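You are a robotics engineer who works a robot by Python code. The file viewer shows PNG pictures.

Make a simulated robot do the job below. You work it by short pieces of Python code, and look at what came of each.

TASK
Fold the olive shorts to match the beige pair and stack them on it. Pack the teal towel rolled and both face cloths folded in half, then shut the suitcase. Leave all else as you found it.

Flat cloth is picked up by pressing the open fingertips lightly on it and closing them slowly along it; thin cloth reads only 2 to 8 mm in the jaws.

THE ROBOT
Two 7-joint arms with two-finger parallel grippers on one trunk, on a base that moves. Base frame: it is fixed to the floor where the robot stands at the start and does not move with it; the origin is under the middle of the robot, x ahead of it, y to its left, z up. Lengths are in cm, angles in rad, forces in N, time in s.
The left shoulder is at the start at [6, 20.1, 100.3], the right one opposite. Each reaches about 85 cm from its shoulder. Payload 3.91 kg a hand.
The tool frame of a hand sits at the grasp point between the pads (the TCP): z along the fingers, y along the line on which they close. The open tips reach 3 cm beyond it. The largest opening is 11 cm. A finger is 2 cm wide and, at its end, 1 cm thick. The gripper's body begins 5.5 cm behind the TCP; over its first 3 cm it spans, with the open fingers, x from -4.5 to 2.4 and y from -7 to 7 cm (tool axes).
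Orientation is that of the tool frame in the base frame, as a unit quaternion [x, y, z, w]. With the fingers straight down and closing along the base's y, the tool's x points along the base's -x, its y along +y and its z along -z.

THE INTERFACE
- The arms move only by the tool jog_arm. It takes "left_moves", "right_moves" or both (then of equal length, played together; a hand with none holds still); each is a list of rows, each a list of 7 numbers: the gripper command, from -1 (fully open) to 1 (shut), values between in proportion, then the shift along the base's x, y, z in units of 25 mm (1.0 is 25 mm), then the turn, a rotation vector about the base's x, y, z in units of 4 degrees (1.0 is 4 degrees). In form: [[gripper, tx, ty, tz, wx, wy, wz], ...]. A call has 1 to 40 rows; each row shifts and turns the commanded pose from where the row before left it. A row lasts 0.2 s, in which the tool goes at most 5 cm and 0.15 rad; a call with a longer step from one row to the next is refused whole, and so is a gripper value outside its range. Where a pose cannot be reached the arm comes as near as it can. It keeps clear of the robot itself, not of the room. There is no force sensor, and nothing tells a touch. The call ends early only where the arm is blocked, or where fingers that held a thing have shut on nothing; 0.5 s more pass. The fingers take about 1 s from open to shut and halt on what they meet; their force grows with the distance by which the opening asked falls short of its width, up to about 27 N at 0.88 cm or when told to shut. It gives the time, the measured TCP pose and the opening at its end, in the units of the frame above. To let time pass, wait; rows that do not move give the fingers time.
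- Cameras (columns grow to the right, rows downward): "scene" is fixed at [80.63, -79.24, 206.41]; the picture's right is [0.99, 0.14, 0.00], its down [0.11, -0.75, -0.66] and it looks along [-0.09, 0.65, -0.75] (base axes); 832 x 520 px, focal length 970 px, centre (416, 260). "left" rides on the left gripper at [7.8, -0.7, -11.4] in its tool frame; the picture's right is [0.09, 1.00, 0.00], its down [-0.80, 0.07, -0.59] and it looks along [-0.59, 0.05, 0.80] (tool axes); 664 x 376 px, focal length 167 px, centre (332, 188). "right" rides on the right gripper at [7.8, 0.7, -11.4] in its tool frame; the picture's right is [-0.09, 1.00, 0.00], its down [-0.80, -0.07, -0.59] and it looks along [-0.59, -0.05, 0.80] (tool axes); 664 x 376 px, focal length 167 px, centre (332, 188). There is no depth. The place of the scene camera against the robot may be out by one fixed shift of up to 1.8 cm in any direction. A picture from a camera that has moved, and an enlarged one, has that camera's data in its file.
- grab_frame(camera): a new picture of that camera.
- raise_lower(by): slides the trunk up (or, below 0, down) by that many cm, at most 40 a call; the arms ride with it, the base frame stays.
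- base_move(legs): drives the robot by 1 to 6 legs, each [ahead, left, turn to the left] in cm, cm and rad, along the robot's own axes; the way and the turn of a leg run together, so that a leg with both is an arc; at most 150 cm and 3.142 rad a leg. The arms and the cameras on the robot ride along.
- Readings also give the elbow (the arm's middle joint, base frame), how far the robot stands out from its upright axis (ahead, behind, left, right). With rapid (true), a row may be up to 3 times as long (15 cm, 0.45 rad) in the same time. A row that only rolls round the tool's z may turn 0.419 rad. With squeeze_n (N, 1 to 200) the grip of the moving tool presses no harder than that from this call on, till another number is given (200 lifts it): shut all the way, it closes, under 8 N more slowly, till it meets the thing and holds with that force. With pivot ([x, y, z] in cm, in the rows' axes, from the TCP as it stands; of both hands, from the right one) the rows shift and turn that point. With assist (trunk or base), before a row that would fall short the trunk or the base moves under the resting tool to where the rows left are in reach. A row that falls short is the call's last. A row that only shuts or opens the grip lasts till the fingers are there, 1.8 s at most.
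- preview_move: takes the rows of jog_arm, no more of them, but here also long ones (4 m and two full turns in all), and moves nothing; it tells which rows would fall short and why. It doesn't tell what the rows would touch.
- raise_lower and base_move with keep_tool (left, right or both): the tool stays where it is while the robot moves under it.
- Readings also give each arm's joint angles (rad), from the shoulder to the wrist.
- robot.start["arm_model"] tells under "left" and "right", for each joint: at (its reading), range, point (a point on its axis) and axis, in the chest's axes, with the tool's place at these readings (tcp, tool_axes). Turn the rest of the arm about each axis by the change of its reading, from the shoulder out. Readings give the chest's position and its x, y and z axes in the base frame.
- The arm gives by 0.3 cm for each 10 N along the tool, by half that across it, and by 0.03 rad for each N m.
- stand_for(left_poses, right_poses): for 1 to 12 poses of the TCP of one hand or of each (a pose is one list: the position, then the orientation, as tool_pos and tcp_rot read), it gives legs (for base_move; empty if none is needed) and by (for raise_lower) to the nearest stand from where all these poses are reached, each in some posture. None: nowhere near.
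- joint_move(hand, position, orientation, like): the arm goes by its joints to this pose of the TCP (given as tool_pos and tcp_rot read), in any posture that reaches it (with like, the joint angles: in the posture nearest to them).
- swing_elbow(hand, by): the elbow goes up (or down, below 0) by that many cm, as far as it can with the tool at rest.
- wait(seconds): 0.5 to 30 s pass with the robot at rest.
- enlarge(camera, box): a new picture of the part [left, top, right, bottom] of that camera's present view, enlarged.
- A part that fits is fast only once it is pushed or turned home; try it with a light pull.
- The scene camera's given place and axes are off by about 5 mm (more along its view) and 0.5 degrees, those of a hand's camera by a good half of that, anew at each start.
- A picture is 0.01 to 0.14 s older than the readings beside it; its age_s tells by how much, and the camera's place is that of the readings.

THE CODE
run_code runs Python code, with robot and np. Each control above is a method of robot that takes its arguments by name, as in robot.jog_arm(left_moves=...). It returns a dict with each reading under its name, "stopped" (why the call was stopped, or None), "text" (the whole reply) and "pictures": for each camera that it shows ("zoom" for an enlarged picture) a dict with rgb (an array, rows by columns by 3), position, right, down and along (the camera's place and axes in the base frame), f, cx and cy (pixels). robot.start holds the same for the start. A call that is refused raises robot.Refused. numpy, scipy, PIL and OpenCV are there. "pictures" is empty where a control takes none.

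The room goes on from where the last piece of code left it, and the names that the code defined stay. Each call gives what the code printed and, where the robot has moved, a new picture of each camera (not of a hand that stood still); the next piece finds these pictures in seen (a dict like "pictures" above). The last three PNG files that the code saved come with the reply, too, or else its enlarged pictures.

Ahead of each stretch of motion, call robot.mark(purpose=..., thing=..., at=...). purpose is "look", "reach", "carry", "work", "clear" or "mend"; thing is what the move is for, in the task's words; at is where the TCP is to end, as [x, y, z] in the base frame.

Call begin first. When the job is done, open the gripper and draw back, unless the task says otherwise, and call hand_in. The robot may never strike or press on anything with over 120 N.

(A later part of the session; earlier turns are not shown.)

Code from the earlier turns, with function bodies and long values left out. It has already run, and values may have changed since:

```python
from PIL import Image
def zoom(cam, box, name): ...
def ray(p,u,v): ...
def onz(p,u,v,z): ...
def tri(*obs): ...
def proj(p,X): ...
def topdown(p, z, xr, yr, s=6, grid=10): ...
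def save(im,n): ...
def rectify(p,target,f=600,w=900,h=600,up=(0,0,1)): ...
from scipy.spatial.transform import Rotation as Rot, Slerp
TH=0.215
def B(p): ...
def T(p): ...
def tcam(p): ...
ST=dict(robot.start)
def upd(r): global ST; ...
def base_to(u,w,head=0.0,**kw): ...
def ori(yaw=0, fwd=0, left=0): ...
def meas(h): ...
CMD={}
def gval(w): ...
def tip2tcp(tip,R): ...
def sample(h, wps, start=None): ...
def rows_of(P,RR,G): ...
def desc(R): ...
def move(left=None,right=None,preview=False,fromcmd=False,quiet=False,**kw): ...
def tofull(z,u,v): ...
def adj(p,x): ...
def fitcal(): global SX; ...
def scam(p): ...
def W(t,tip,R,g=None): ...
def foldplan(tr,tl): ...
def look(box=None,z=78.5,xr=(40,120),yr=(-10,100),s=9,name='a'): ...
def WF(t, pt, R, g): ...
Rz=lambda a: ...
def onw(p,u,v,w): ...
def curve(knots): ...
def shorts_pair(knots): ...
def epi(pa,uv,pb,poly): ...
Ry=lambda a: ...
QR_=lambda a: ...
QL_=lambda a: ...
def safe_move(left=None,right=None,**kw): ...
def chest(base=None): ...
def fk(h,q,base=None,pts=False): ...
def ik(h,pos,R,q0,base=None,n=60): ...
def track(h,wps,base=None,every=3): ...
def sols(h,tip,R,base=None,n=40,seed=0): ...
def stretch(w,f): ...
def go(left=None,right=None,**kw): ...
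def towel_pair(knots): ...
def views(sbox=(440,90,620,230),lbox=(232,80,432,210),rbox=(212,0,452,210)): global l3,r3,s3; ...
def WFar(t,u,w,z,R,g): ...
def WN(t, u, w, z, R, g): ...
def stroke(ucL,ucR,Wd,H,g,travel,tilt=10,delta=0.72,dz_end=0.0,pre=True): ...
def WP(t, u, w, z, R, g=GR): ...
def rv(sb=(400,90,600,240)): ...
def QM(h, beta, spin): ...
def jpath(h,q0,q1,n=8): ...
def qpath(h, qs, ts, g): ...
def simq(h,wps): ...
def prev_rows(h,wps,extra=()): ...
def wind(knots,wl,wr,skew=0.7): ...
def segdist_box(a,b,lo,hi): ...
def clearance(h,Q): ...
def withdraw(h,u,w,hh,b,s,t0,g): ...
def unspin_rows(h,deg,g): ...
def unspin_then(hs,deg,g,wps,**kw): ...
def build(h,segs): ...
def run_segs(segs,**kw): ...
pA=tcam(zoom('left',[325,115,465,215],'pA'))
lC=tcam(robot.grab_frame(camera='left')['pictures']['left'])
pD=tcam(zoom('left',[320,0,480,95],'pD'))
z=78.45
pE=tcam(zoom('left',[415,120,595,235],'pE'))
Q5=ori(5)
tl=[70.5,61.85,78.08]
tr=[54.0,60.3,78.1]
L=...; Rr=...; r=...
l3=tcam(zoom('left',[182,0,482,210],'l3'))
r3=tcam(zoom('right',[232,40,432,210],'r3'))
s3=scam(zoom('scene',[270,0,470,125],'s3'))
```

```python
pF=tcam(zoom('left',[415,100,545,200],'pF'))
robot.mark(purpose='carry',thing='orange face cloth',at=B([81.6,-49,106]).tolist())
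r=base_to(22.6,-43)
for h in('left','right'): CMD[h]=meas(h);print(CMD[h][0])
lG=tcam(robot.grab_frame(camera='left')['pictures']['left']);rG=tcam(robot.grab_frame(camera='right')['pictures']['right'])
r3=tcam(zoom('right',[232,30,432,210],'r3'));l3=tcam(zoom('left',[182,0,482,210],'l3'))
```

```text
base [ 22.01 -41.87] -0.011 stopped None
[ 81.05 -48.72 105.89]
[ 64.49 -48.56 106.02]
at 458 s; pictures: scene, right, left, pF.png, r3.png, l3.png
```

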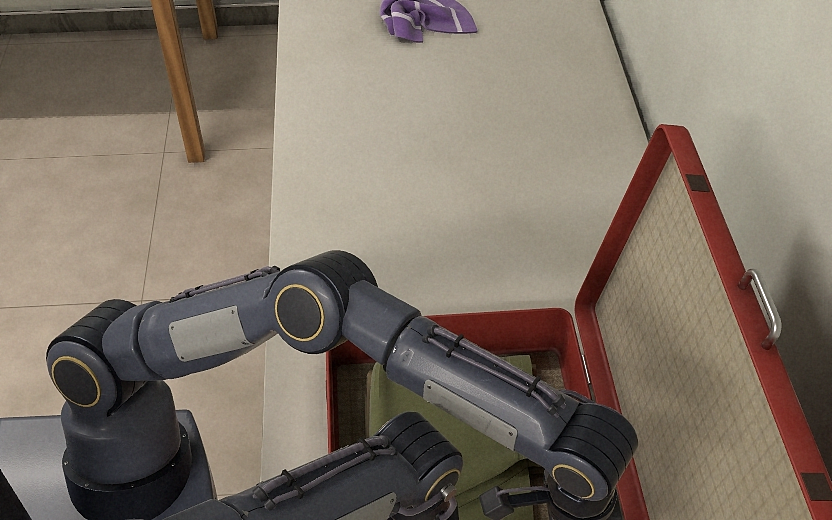

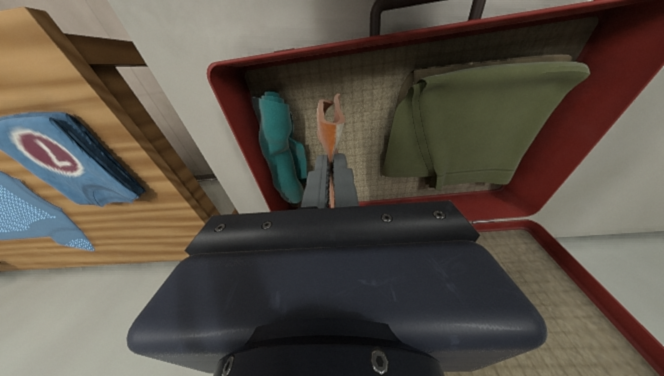

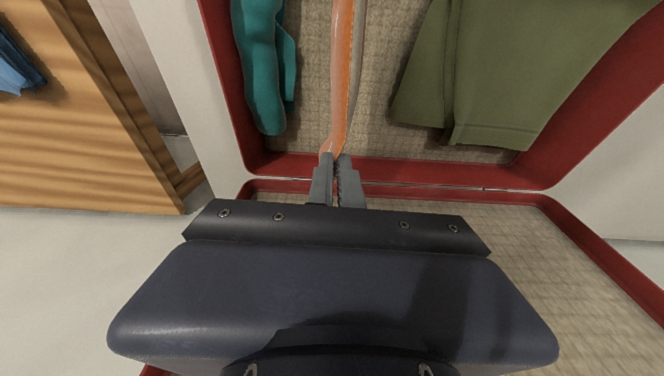

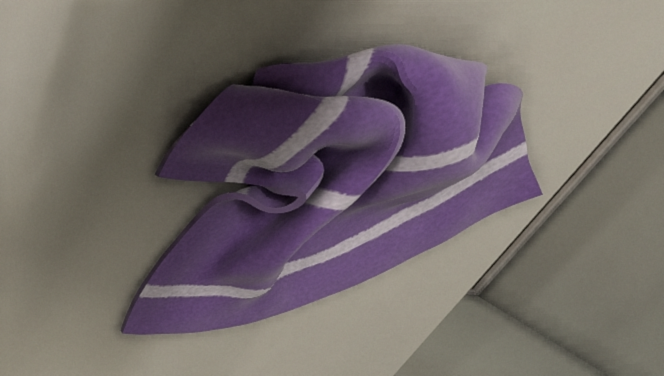

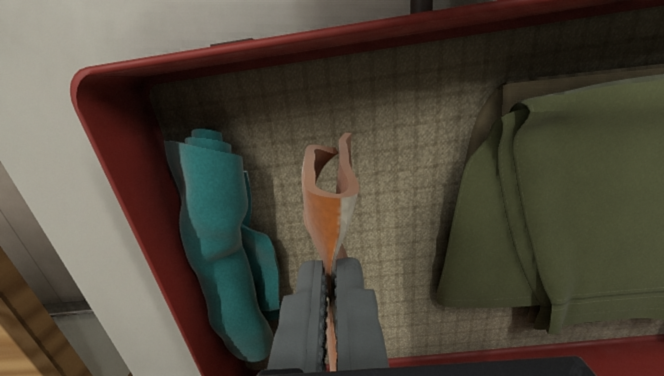

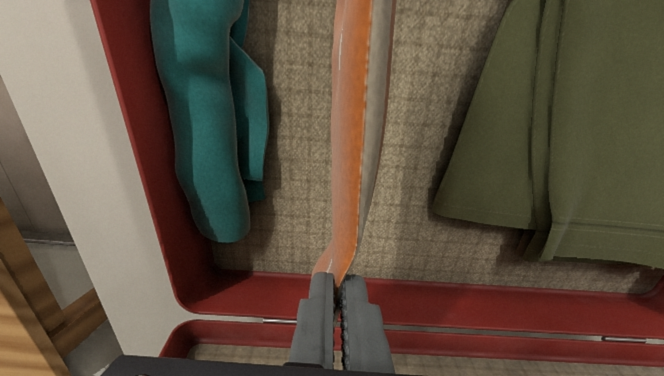

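```python
print('tail',onz(l3,266,100,79).round(1),onz(r3,278,285,79).round(1),'shorts',onz(l3,434,212,80).round(1),onz(r3,438,300,80).round(1),onz(r3,470,150,80).round(1))
print('back floor',onz(l3,220,268,78.5).round(1),onz(l3,450,277,78.5).round(1),'front floor',onz(r3,152,88,78.5).round(1),onz(r3,450,42,78.5).round(1))
print(tri((l3,434,212),(r3,438,300)))
rz=tcam(zoom('right',[305,80,360,135],'rz'))
def laypath(u,w0,zf,Lh=11.3):
    return [W(1.8,[u,w0,zf+Lh+0.3],ori(0,0,-3)),W(2.5,[u,w0+3.6,zf+Lh-1.6],ori(0,0,-12)),W(3.2,[u,w0+8.3,zf+6],ori(0,0,-24)),W(4.2,[u,w0+13.2,zf+1.7],ori(0,0,-35))]
L=laypath(81.6,-54,78.5);Rr=laypath(65.05,-54,78.5)
for h,w in(('left',L),('right',Rr)): track(h,w,every=4)
move(L,Rr,preview=True,fromcmd=True);
```

```text
tail [ 72.4 -56.   79. ] [ 77.1 -56.6  79. ] shorts [ 81.4 -36.6  80. ] [ 80.8 -36.9  80. ] [ 64.  -35.1  80. ]
back floor [ 91.1 -63.4  78.5] [ 90.  -31.4  78.5] front floor [ 56.  -64.2  78.5] [ 55.5 -37.4  78.5]
(array([ 81.58, -36.37,  78.88]), [0.16, 0.16])
left 4 [-0.45  1.22  0.25  0.68 -0.52  1.46  0.67] 0.0 [ 57. -31. 125.]
left 8 [-0.44  1.35  0.24  0.66 -0.52  1.34  0.7 ] 0.0 [ 58. -33. 121.]
left 12 [-0.3   1.26  0.29  0.9  -0.49  1.11  0.65] 0.0 [ 59. -28. 122.]
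left 16 [-0.01  1.21  0.41  1.13 -0.42  0.86  0.45] 0.0 [ 60. -18. 120.]
left 20 [ 0.24  1.28  0.53  1.18 -0.37  0.78  0.21] 0.0 [ 60. -12. 116.]
left 21 [ 0.26  1.29  0.54  1.17 -0.36  0.78  0.19] 0.0 [ 60. -11. 115.]
right 4 [-0.42  0.52 -0.02  1.81 -0.39  0.99  0.65] 0.0 [ 44. -66. 139.]
right 8 [-0.35  0.64 -0.08  1.88 -0.47  0.79  0.64] 0.0 [ 47. -65. 137.]
right 12 [-0.51  0.8  -0.14  1.82 -0.54  0.83  0.82] 0.0 [ 49. -59. 135.]
right 16 [-0.7   1.09 -0.18  1.6  -0.56  1.    1.02] 0.0 [ 51. -50. 131.]
right 20 [-0.8   1.36 -0.18  1.33 -0.54  1.19  1.09] 0.0 [ 52. -43. 124.]
right 21 [-0.8   1.38 -0.18  1.31 -0.54  1.21  1.09] 0.0 [ 52. -42. 123.]
rows 21 max step 2.15 0.064
every row is in reach
at 461 s; pictures: scene, rz.png
```

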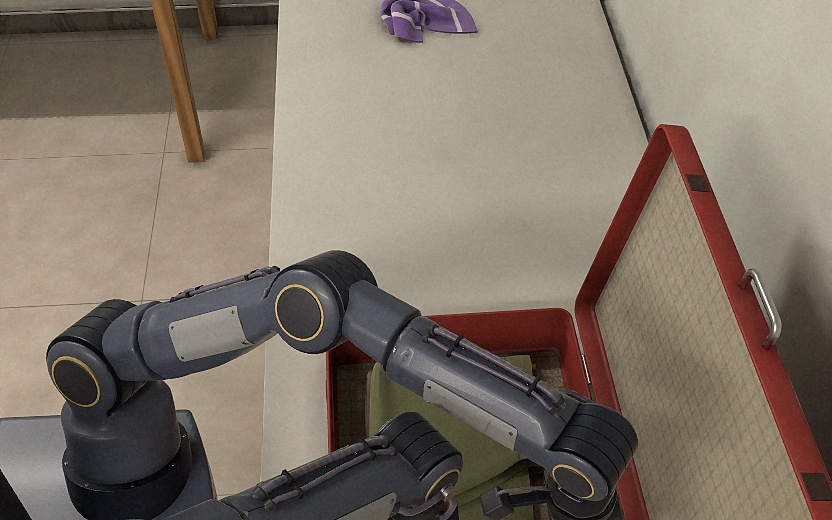

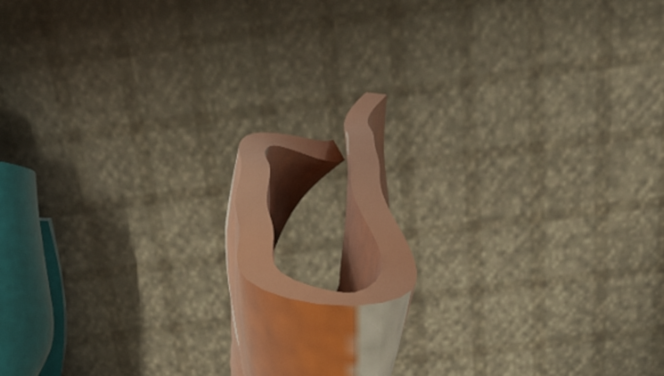

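```python
def laypath2(u,w0,zf,s=-1,Lh=11.3,T=16):
    return [W(2.0,[u,w0,zf+Lh+0.3],ori(0,0,0)),W(2.8,[u,w0+s*3.6,zf+Lh-1.7],ori(0,0,-s*T*0.4)),W(3.6,[u,w0+s*8.0,zf+6],ori(0,0,-s*T*0.75)),W(4.6,[u,w0+s*12.0,zf+1.7],ori(0,0,-s*T))]
L=laypath2(80.3,-38.6,78.5);Rr=laypath2(63.75,-38.6,78.5)
for h,w in(('left',L),('right',Rr)): track(h,w,every=8)
robot.mark(purpose='carry',thing='orange face cloth',at=B(L[-1][1]).tolist())
r=go(L,Rr,fromcmd=True)
r3=tcam(zoom('right',[232,60,532,230],'r3'));l3=tcam(zoom('left',[182,0,582,226],'l3'))
```

```text
left 8 [-0.23  1.04  0.21  1.12 -0.56  1.18  0.62] 0.0 [ 57. -23. 128.]
left 16 [-0.38  1.27  0.13  0.94 -0.63  1.25  0.75] 0.0 [ 59. -30. 123.]
left 23 [-0.5   1.61  0.1   0.52 -0.65  1.41  0.76] 0.0 [ 58. -38. 113.]
right 8 [-0.58  0.8   0.01  1.71 -0.39  0.87  0.88] 0.0 [ 48. -58. 136.]
right 16 [-0.33  0.8   0.04  1.89 -0.4   0.55  0.7 ] 0.0 [ 51. -63. 134.]
right 23 [-0.    0.88  0.1   1.95 -0.43  0.35  0.46] 0.0 [ 54. -70. 130.]
left at [ 80.33 -51.49  83.08] err [ 0.03 -0.07 -0.  ] rot err [-0.   0.1  0.3] width 0.42 q [-0.51  1.61  0.07  0.53 -0.61  1.4   0.76]
right at [ 63.69 -51.42  83.08] err [-0.06  0.01 -0.  ] rot err [-0.2 -0.1  0.2] width 0.45 q [-0.02  0.87  0.08  1.96 -0.41  0.35  0.45]
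at 466 s; pictures: scene, right, left, r3.png, l3.png
```

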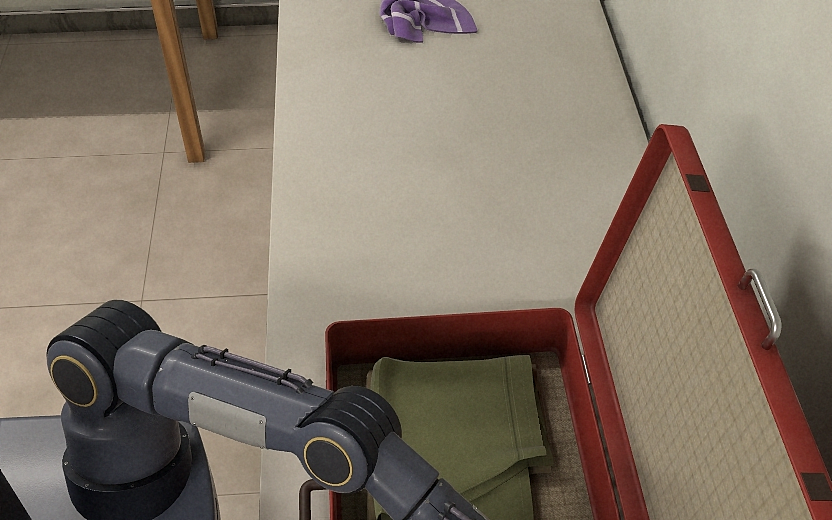

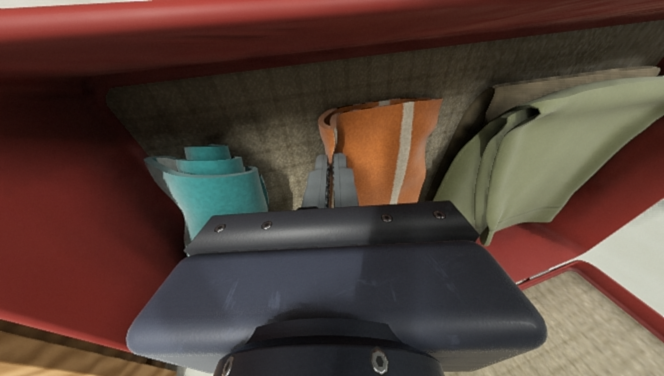

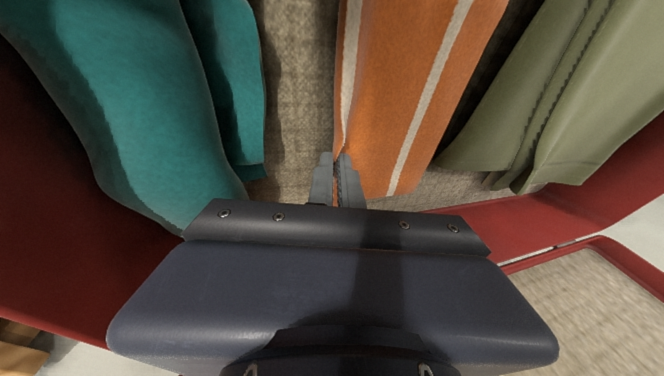

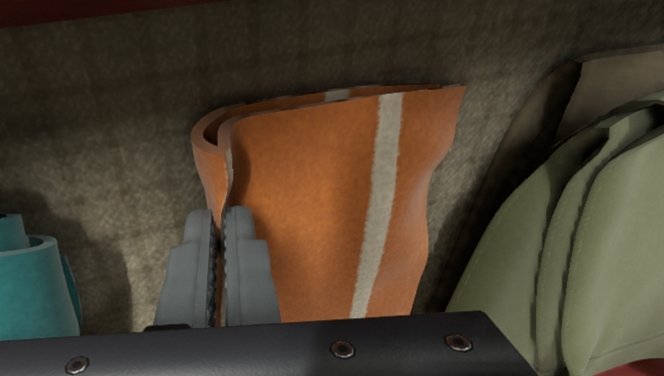

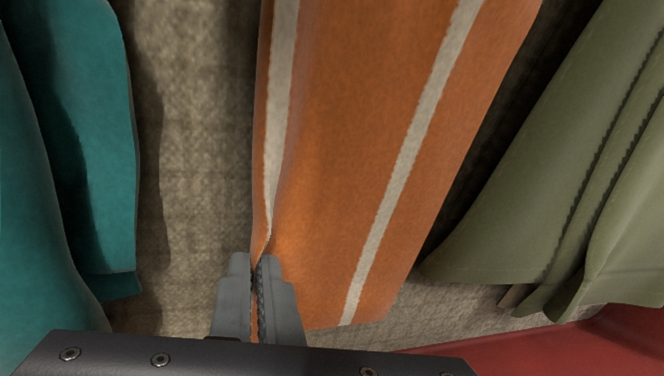

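```python
print(onz(r3,390,97,79.6).round(1),onz(r3,337,95,78.9).round(1),onz(r3,466,85,79.4).round(1),onz(l3,385,320,79.4).round(1))
Qe=ori(0,0,16)
def rel(u,u2,w2): return [W(0.2,[u,-50.6,80.2],Qe,0.4),W(1.0,[u,-50.9,80.4],Qe,3.2),W(1.4,[u,-51.2,80.8],Qe,3.6),W(2.2,[u,-51.5,86],ori(0,0,10),4.0),W(3.8,[u2,w2,100],ori(0),4.6)]
L=rel(80.3,76,-34);Rr=rel(63.75,62,-52)
robot.mark(purpose='clear',thing='orange face cloth',at=B(L[-1][1]).tolist())
r=go(L,Rr,fromcmd=True)
r3=tcam(zoom('right',[262,70,442,210],'r3'));l3=tcam(zoom('left',[152,10,392,190],'l3'))
```

```text
[ 59.3 -42.7  79.6] [ 59.1 -44.7  78.9] [ 59.4 -38.7  79.4] [ 85.9 -37.8  79.4]
left at [ 75.99 -34.08 103.07] err [-0.01 -0.08  0.07] rot err [-0.  -0.1 -0.1] width 4.61 q [-0.2   0.75  0.21  1.35 -0.5   1.23  0.58]
right at [ 62.04 -51.98 103.03] err [0.04 0.02 0.03] rot err [ 0.1 -0.  -0. ] width 4.58 q [-0.35  0.42  0.08  1.9  -0.41  1.02  0.67]
at 471 s; pictures: scene, right, left, r3.png, l3.png
```

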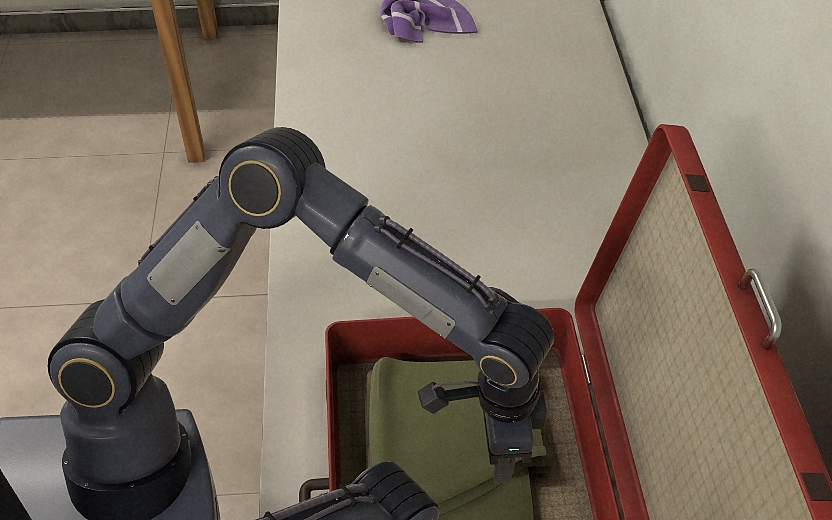

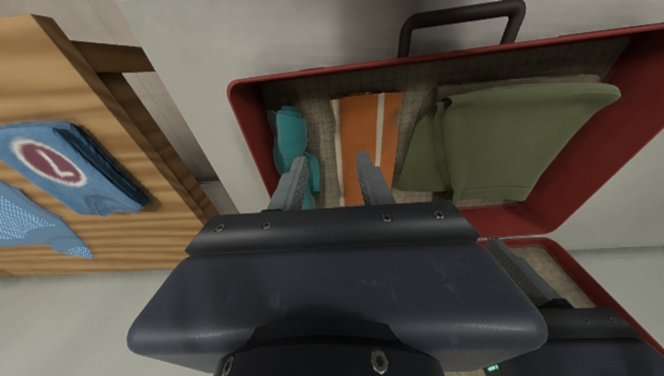

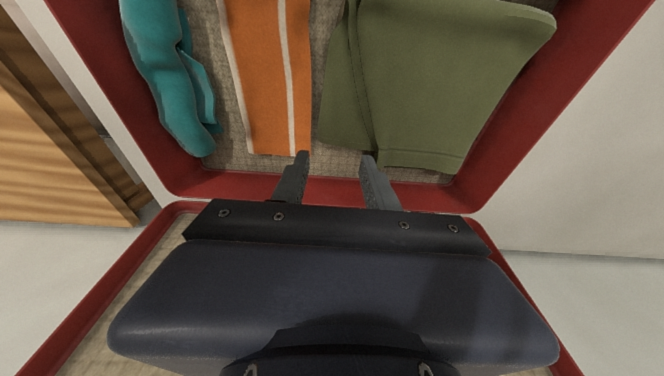

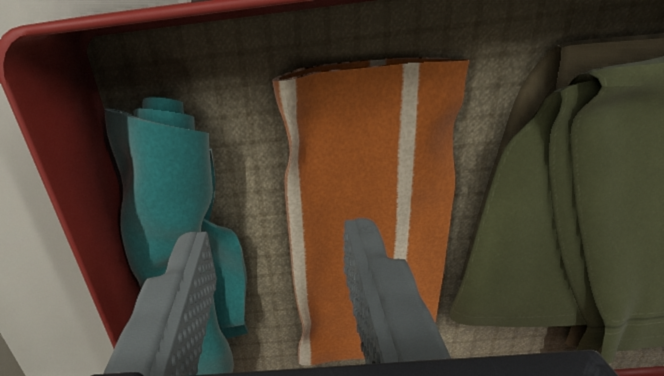

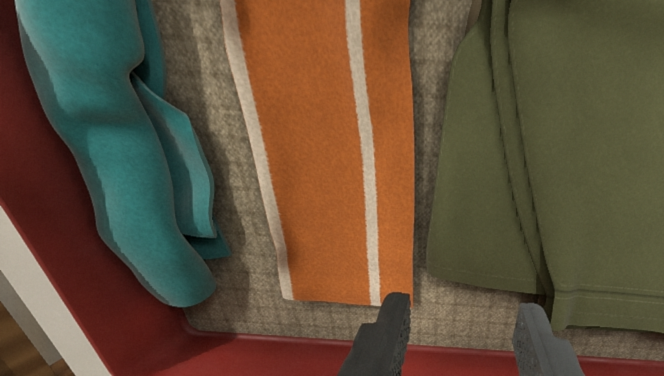

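```python
rz=tcam(zoom('right',[325,80,415,130],'rz'))
print(onz(r3,468,60,79.4).round(1),onz(r3,440,58,78.9).round(1),onz(r3,274,80,79.4).round(1),onz(l3,283,298,79.4).round(1),onz(l3,413,300,79.4).round(1))
sH=scam(zoom('scene',[640,110,832,520],'sH'));sH2=scam(zoom('scene',[700,250,832,370],'sH2'))
```

```text
[ 59.3 -38.7  79.4] [ 59.1 -40.4  78.9] [ 59.4 -52.   79.4] [ 85.7 -52.1  79.4] [ 84.7 -38.1  79.4]
at 471 s; pictures: rz.png, sH.png, sH2.png
```

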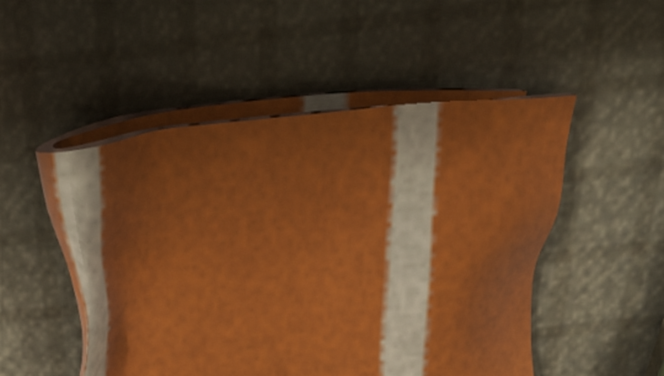

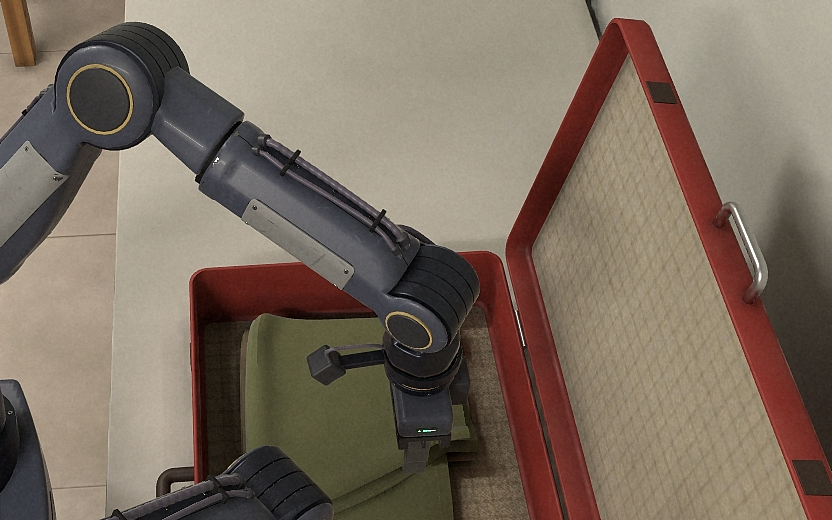

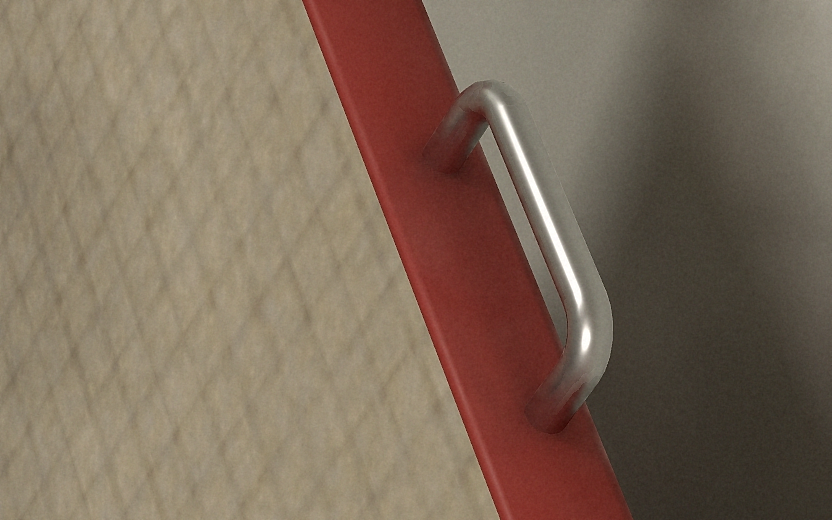

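```python
print('leg',onz(lC,340,79,0).round(1),onz(lC,354,84,0).round(1),onz(lC,340,79,40).round(1))
print('base in lC',onz(lC,305,30,25).round(1),onz(lC,312,0,25).round(1),onz(lC,215,28,25).round(1),onz(lC,260,38,25).round(1))
print('P1',tri((pD,318,332),(pF,122,332)),'P2',tri((pA,528,213),(pF,542,194),(pE,559,240)),'P3',tri((pD,154,154),(pF,156,174)))
a=topdown(pF,78.45,(64,92),(78,112),20,2);b=topdown(pA,78.45,(64,92),(78,112),20,2)
save(np.concatenate([a,b],1),'td')
Image.fromarray(lC['rgb'][0:130,170:560]).resize((1170,390),Image.BICUBIC).save('lc.png')
```

```text
leg [ 46.5 103.1   0. ] [ 48.2 111.5   0. ] [ 44.3 101.2  40. ]
base in lC [30.5 86.3 25. ] [22.2 88.8 25. ] [33.2 51.4 25. ] [34.5 68.4 25. ]
P1 (array([87.62, 85.87, 78.24]), [0.09, 0.09]) P2 (array([ 73.41, 106.89,  79.66]), [0.07, 0.09, 0.03]) P3 (array([75.23, 82.9 , 77.92]), [0.21, 0.21])
at 471 s; pictures: td.png, lc.png
```

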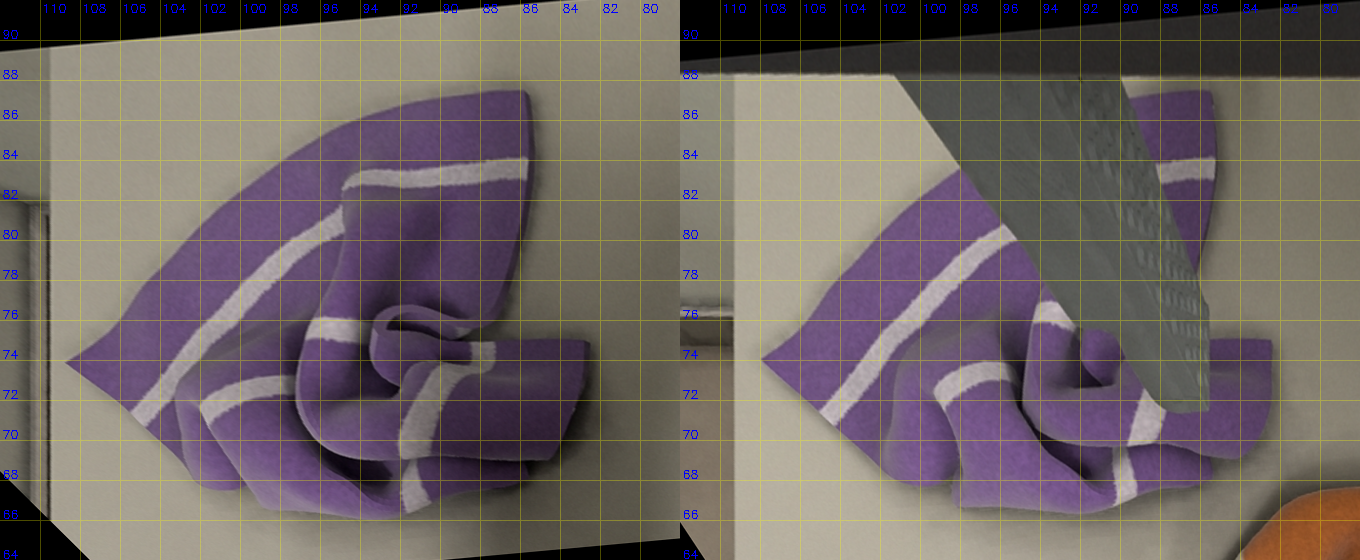

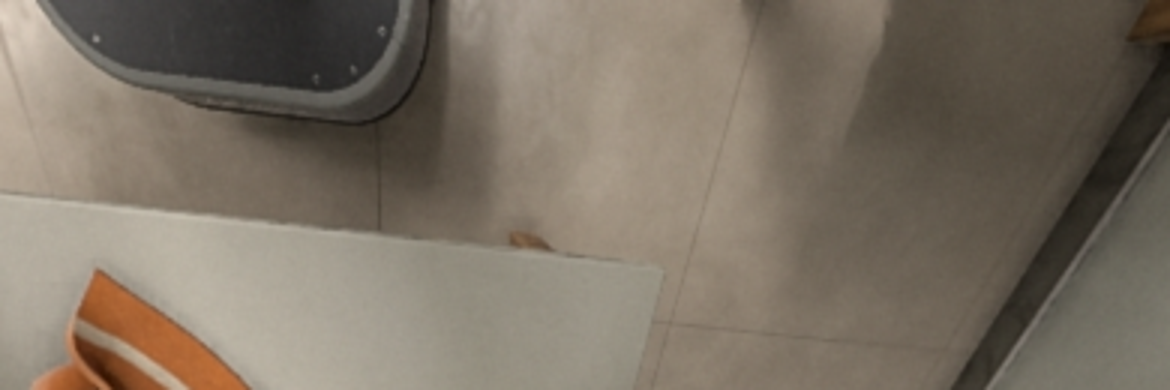

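```python
def legs_to(pts):
    x,y,h=ST['robot x, y, heading'];out=[]
    for u,w,head in pts:
        tgt=B([u,w,0])[:2];dth=TH+head-h
        d=Rot.from_euler('z',-h).apply([tgt[0]-x,tgt[1]-y,0])[:2]
        if abs(dth)>1e-4:
            V=np.array([[np.sin(dth),-(1-np.cos(dth))],[1-np.cos(dth),np.sin(dth)]])/dth
            d=np.linalg.solve(V,d)
        out.append([float(d[0]),float(d[1]),float(dth)]);x,y,h=tgt[0],tgt[1],h+dth
    return out
def drive(pts):
    r=upd(robot.base_move(legs=legs_to(pts)))
    x,y,h=r['robot x, y, heading'];print('base',T([x,y,0])[:2].round(2),round(np.degrees(h-TH),1),'stopped',r['stopped'])
    for hh in('left','right'): CMD[hh]=meas(hh);print(CMD[hh][0])
    return r
robot.mark(purpose='reach',thing='purple face cloth',at=B([71,97,103]).tolist())
r=drive([(21.5,15,0.0),(23,71,np.radians(20))])
lH=tcam(robot.grab_frame(camera='left')['pictures']['left']);rH=tcam(robot.grab_frame(camera='right')['pictures']['right'])
print(proj(lH,[77,96,79]),proj(rH,[77,96,79]))
```

```text
base [22.4  71.82] 20.5 stopped None
[ 69.87  98.6  103.03]
[ 63.2   76.92 103.03]
[306.73 139.87] [386.84 188.78]
at 478 s; pictures: scene, right, left
```

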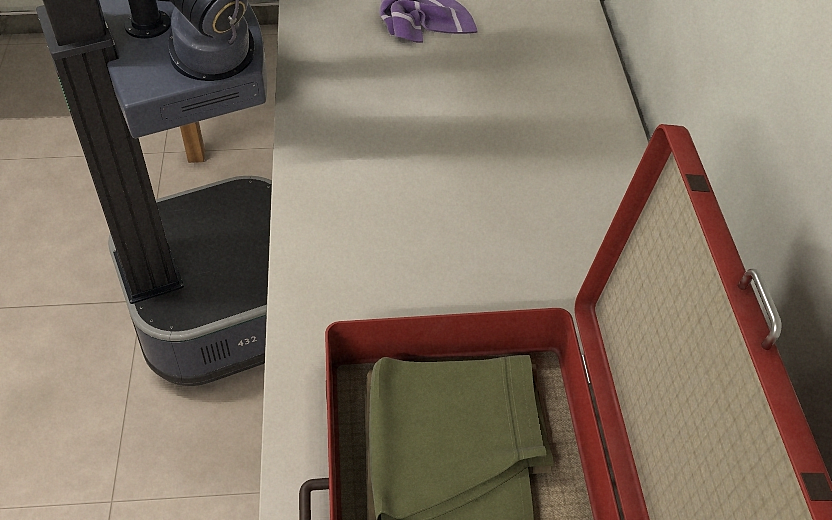

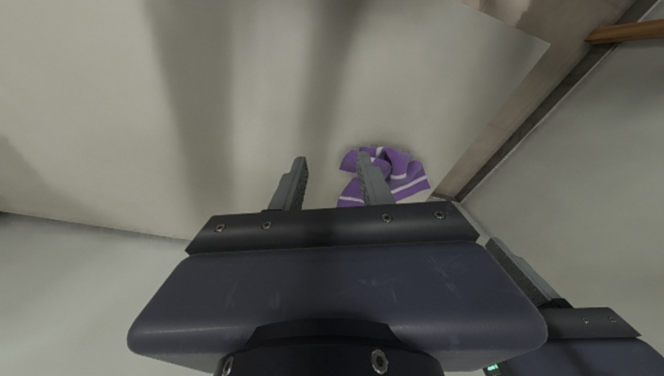

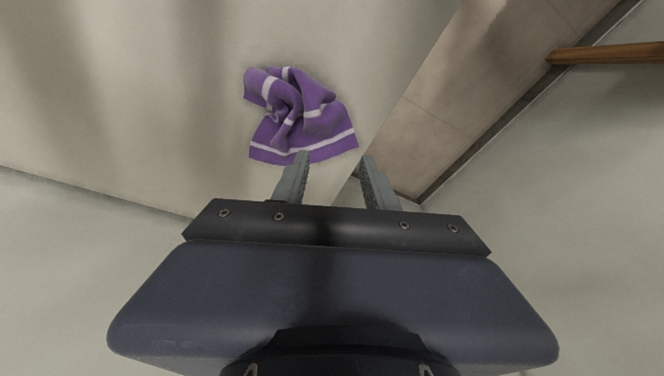

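```python
pH=tcam(zoom('left',[225,55,385,175],'pH'))
save(topdown(pH,78.5,(64,92),(78,112),20,2),'td')
```

```text
at 478 s; pictures: pH.png, td.png
```

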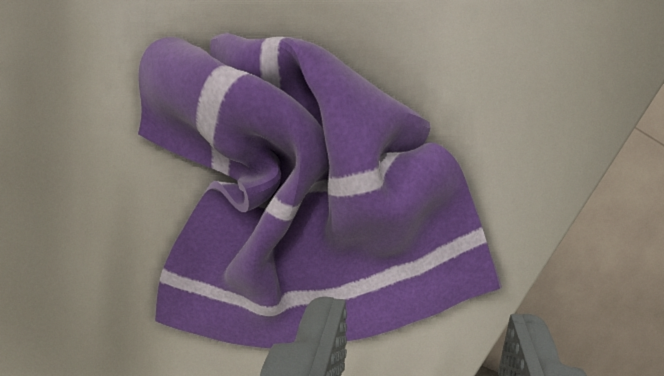

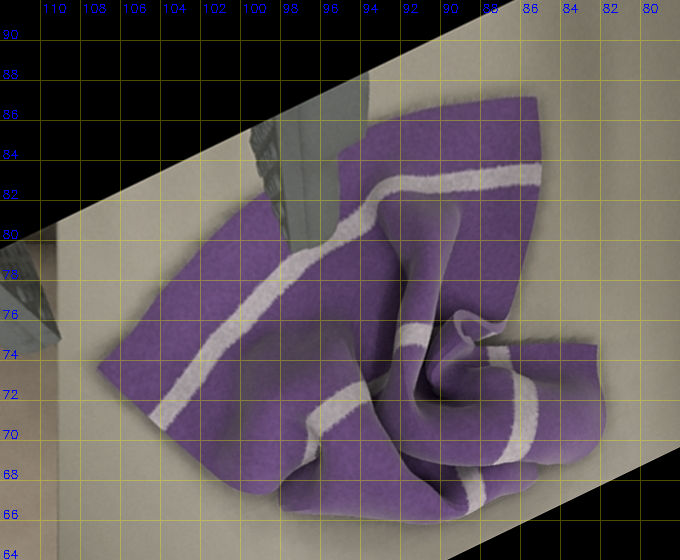

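```python
QL=ori(78);QR=ori(-28);tl=[73.65,103.65,78.1];tr=[84.7,87.75,78.1]
L=[W(1.6,[72.8,103,89],ori(66),4.4),W(2.4,[73.65,103.65,82],QL,4.4),W(3.3,tl,QL,4.4)]
Rr=[W(1.6,[80,84,89],ori(-18),4.4),W(2.4,[84.6,87.6,82],QR,4.4),W(3.3,tr,QR,4.4)]
L[-1]=W(3.4,tl,QL,4.4);Rr[-1]=W(3.4,tr,QR,4.4)
for h,w in(('left',L),('right',Rr)): track(h,w,every=8)
robot.mark(purpose='reach',thing='purple face cloth',at=B(L[-1][1]).tolist())
r=go(L,Rr,fromcmd=True)
l3=tcam(zoom('left',[212,60,452,210],'l3'));r3=tcam(zoom('right',[212,60,452,210],'r3'))
```

```text
left 8 [-0.17  0.97  0.    1.26 -0.41  1.02  1.21] 0.0 [ 46. 105. 129.]
left 16 [-0.13  1.19 -0.06  1.18 -0.39  0.85  1.39] 0.0 [ 50. 104. 122.]
left 17 [-0.13  1.2  -0.06  1.18 -0.39  0.84  1.39] 0.0 [ 50. 104. 122.]
right 8 [-0.27  1.01 -0.09  1.22 -0.31  1.02  1.07] 0.0 [ 61.  66. 129.]
right 16 [-0.22  1.38 -0.12  0.82 -0.26  1.03  1.18] 0.0 [ 64.  71. 118.]
right 17 [-0.22  1.38 -0.12  0.82 -0.26  1.03  1.18] 0.0 [ 64.  71. 118.]
left at [ 73.63 103.59  81.31] err [-0.02 -0.06  0.21] rot err [ 0.2 -0.1  0.1] width 4.3 q [-0.13  1.18 -0.06  1.2  -0.4   0.84  1.4 ]
right at [84.74 87.77 81.36] err [0.04 0.02 0.26] rot err [ 0.1 -0.  -0.1] width 4.35 q [-0.22  1.37 -0.14  0.83 -0.24  1.02  1.17]
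at 482 s; pictures: scene, right, left, l3.png, r3.png
```

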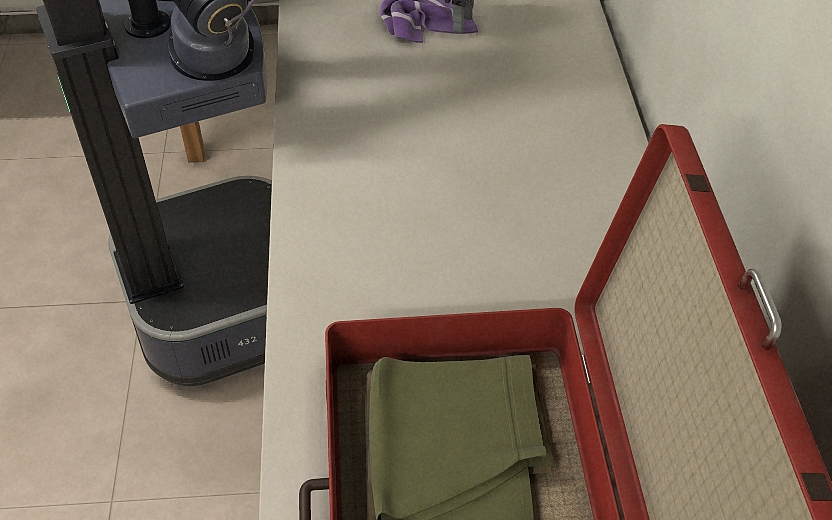

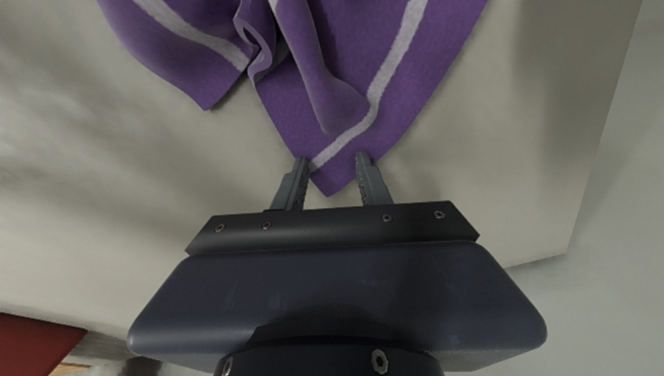

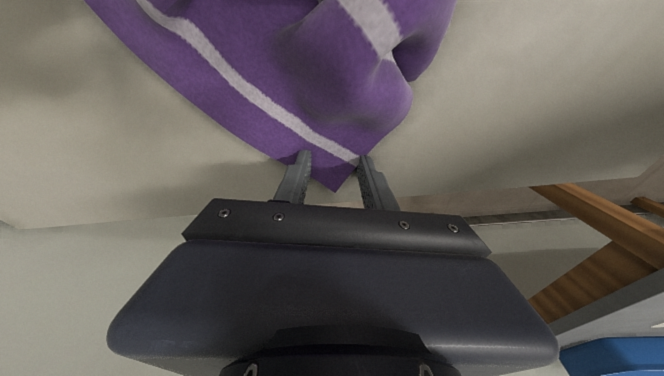

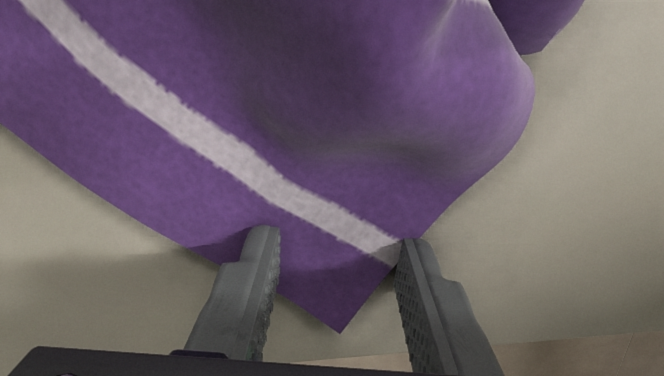

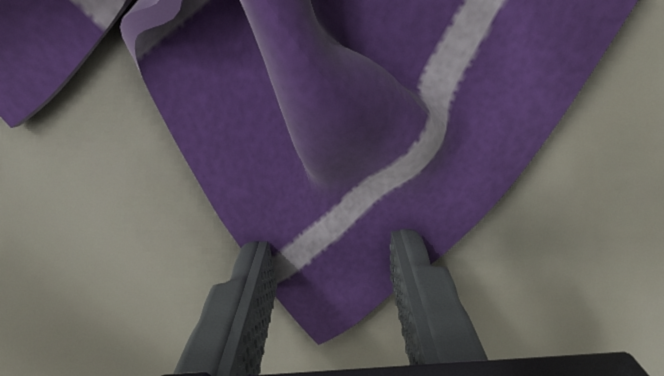

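```python
hd=20.5;bc=np.array([22.4,71.82])
def LB(a,b,z):
    c,s=np.cos(np.radians(hd)),np.sin(np.radians(hd));return [bc[0]+a*c-b*s,bc[1]+a*s+b*c,z]
def toL(p):
    c,s=np.cos(np.radians(hd)),np.sin(np.radians(hd));d=np.array(p[:2])-bc;return np.array([d[0]*c+d[1]*s,-d[0]*s+d[1]*c,p[2]]).round(2)
print(toL(tl),toL(tr))
L=[W(0.2,tl,QL,4.4),W(1.8,tl,QL,1.4),W(2.2,tl,QL,0),W(2.8,tl,QL,0)]
Rr=[W(0.2,tr,QR,4.4),W(1.8,tr,QR,1.4),W(2.2,tr,QR,0),W(2.8,tr,QR,0)]
robot.mark(purpose='work',thing='purple face cloth',at=B(LB(39,9,108)).tolist())
r=go(L,Rr,fromcmd=True)
l4=tcam(zoom('left',[232,60,432,210],'l4'))
if r and ST['left_gripper_width']>0.2 and ST['right_gripper_width']>0.2:
    L=[W(1.4,LB(56,11.8,89),ori(74)),W(2.8,LB(48,10,102),ori(68)),W(3.8,LB(39,8.6,105),ori(65))]
    Rr=[W(1.4,LB(59,-8.4,89),ori(-29)),W(2.8,LB(48.5,-11,102),ori(-28)),W(3.8,LB(39,-12.6,105),ori(-27))]
    for h,w in(('left',L),('right',Rr)): track(h,w,every=10)
    r=go(L,Rr,fromcmd=True)
l3=tcam(zoom('left',[132,0,532,226],'l3'));r3=tcam(zoom('right',[132,0,532,226],'r3'));s3=scam(zoom('scene',[270,0,470,125],'s3'))
```

```text
[59.15 11.87 78.1 ] [63.93 -6.9  78.1 ]
left at [ 73.73 103.56  81.42] err [ 0.08 -0.09  0.32] rot err [-0.2 -0.1  0. ] width 0.61 q [-0.13  1.18 -0.06  1.19 -0.39  0.84  1.39]
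right at [84.77 87.79 81.37] err [0.07 0.04 0.27] rot err [ 0.5  0.1 -0.1] width 0.85 q [-0.22  1.37 -0.13  0.83 -0.24  1.02  1.17]
left 10 [-0.25  0.76 -0.01  1.45 -0.39  1.05  1.35] 0.0 [ 41. 104. 134.]
left 19 [-0.43  0.34  0.07  1.83 -0.36  1.16  1.46] 0.0 [ 29. 103. 141.]
right 10 [-0.36  0.84 -0.16  1.34 -0.26  1.07  1.23] 0.0 [ 57.  64. 134.]
right 19 [-0.53  0.28 -0.16  1.87 -0.31  1.14  1.35] 0.0 [ 45.  52. 141.]
left at [ 55.97  93.34 108.09] err [ 0.05 -0.2   0.09] rot err [-0.5 -0.4  0.3] width 0.4 q [-0.44  0.34  0.07  1.84 -0.35  1.16  1.46]
right at [ 63.28  73.79 108.01] err [-0.06  0.11  0.01] rot err [ 0.4 -0.2  0.2] width 0.86 q [-0.52  0.28 -0.14  1.87 -0.31  1.14  1.35]
at 499 s; pictures: scene, right, left, l3.png, r3.png, s3.png
```

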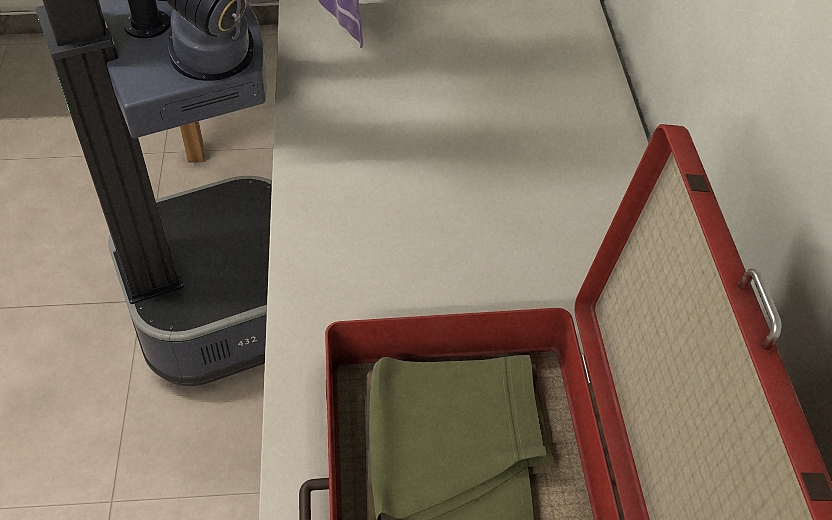

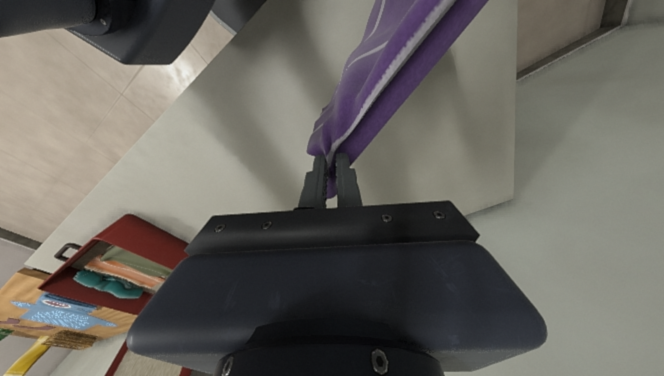

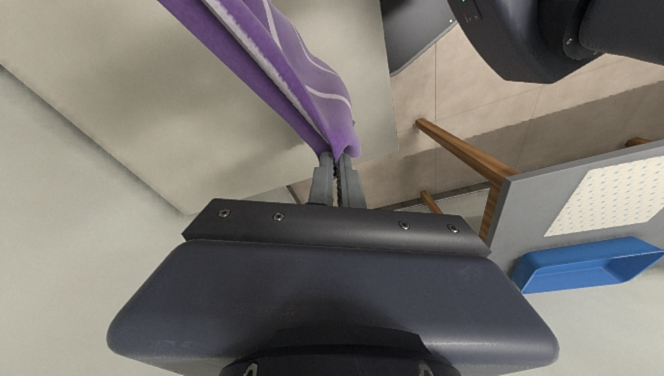

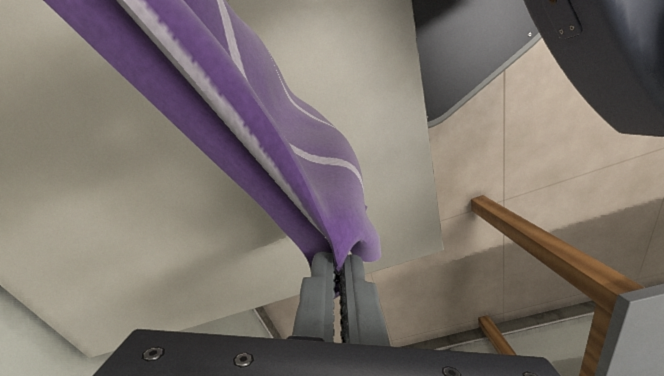

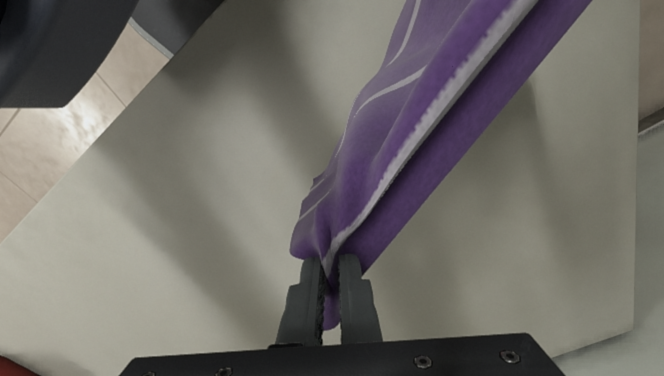

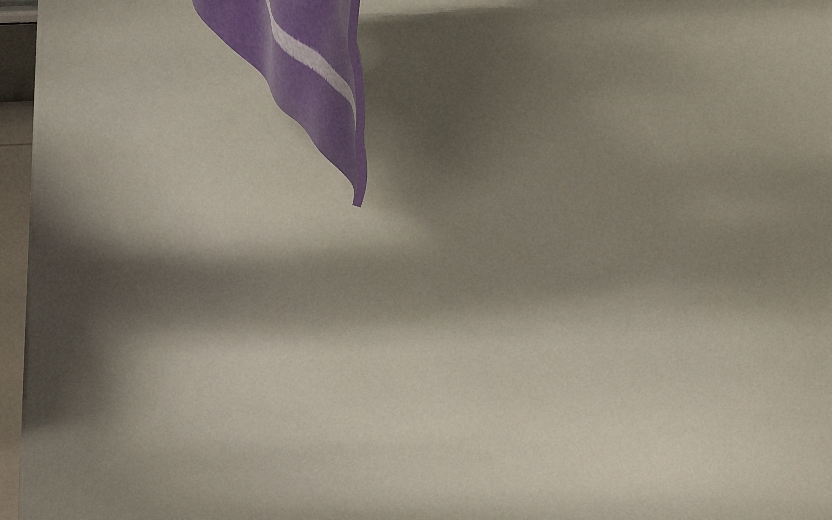

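```python
c,e=tri((s3,357,207),(r3,314,177));print(toL(c),e)
Lh=105-c[2];print(Lh)
def pl(b,y):
    return [W(0.8,LB(38,b,78+Lh),ori(y)),W(1.5,LB(43.5,b,78+Lh-3),ori(y)),W(2.3,LB(51,b,91.5),ori(y)),W(3.1,LB(58,b,84),ori(y)),W(4.0,LB(62.5,b,78.9),ori(y))]
L=pl(8.2,65);Rr=pl(-12.2,-27)
for h,w in(('left',L),('right',Rr)): track(h,w,every=10)
assert 21<Lh<26.5
robot.mark(purpose='work',thing='purple face cloth',at=B(L[-1][1]).tolist())
r=go(L,Rr,fromcmd=True)
l3=tcam(zoom('left',[132,0,532,226],'l3'));r3=tcam(zoom('right',[132,0,532,226],'r3'));s3=scam(zoom('scene',[320,0,520,125],'s3'))
```

```text
[ 36.31 -12.54  83.65] [0.21, 0.21]
21.349999999999994
left 10 [-0.31  0.72  0.01  1.64 -0.43  0.94  1.38] 0.0 [ 40. 103. 136.]
left 20 [-0.15  1.3   0.01  0.94 -0.43  0.99  1.19] 0.0 [ 52. 103. 119.]
right 10 [-0.35  0.68 -0.16  1.68 -0.31  0.89  1.25] 0.0 [ 55.  60. 137.]
right 20 [-0.15  1.27 -0.13  0.98 -0.28  0.95  1.1 ] 0.0 [ 65.  67. 120.]
left at [ 78.07 101.26  81.97] err [ 0.   -0.12  0.07] rot err [-0.1 -0.1  0.3] width 0.42 q [-0.15  1.29  0.01  0.97 -0.43  0.98  1.2 ]
right at [85.22 82.26 81.85] err [ 0.01 -0.02 -0.05] rot err [0.1 0.1 0.1] width 0.82 q [-0.16  1.26 -0.14  1.   -0.26  0.94  1.1 ]
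at 504 s; pictures: scene, right, left, l3.png, r3.png, s3.png
```

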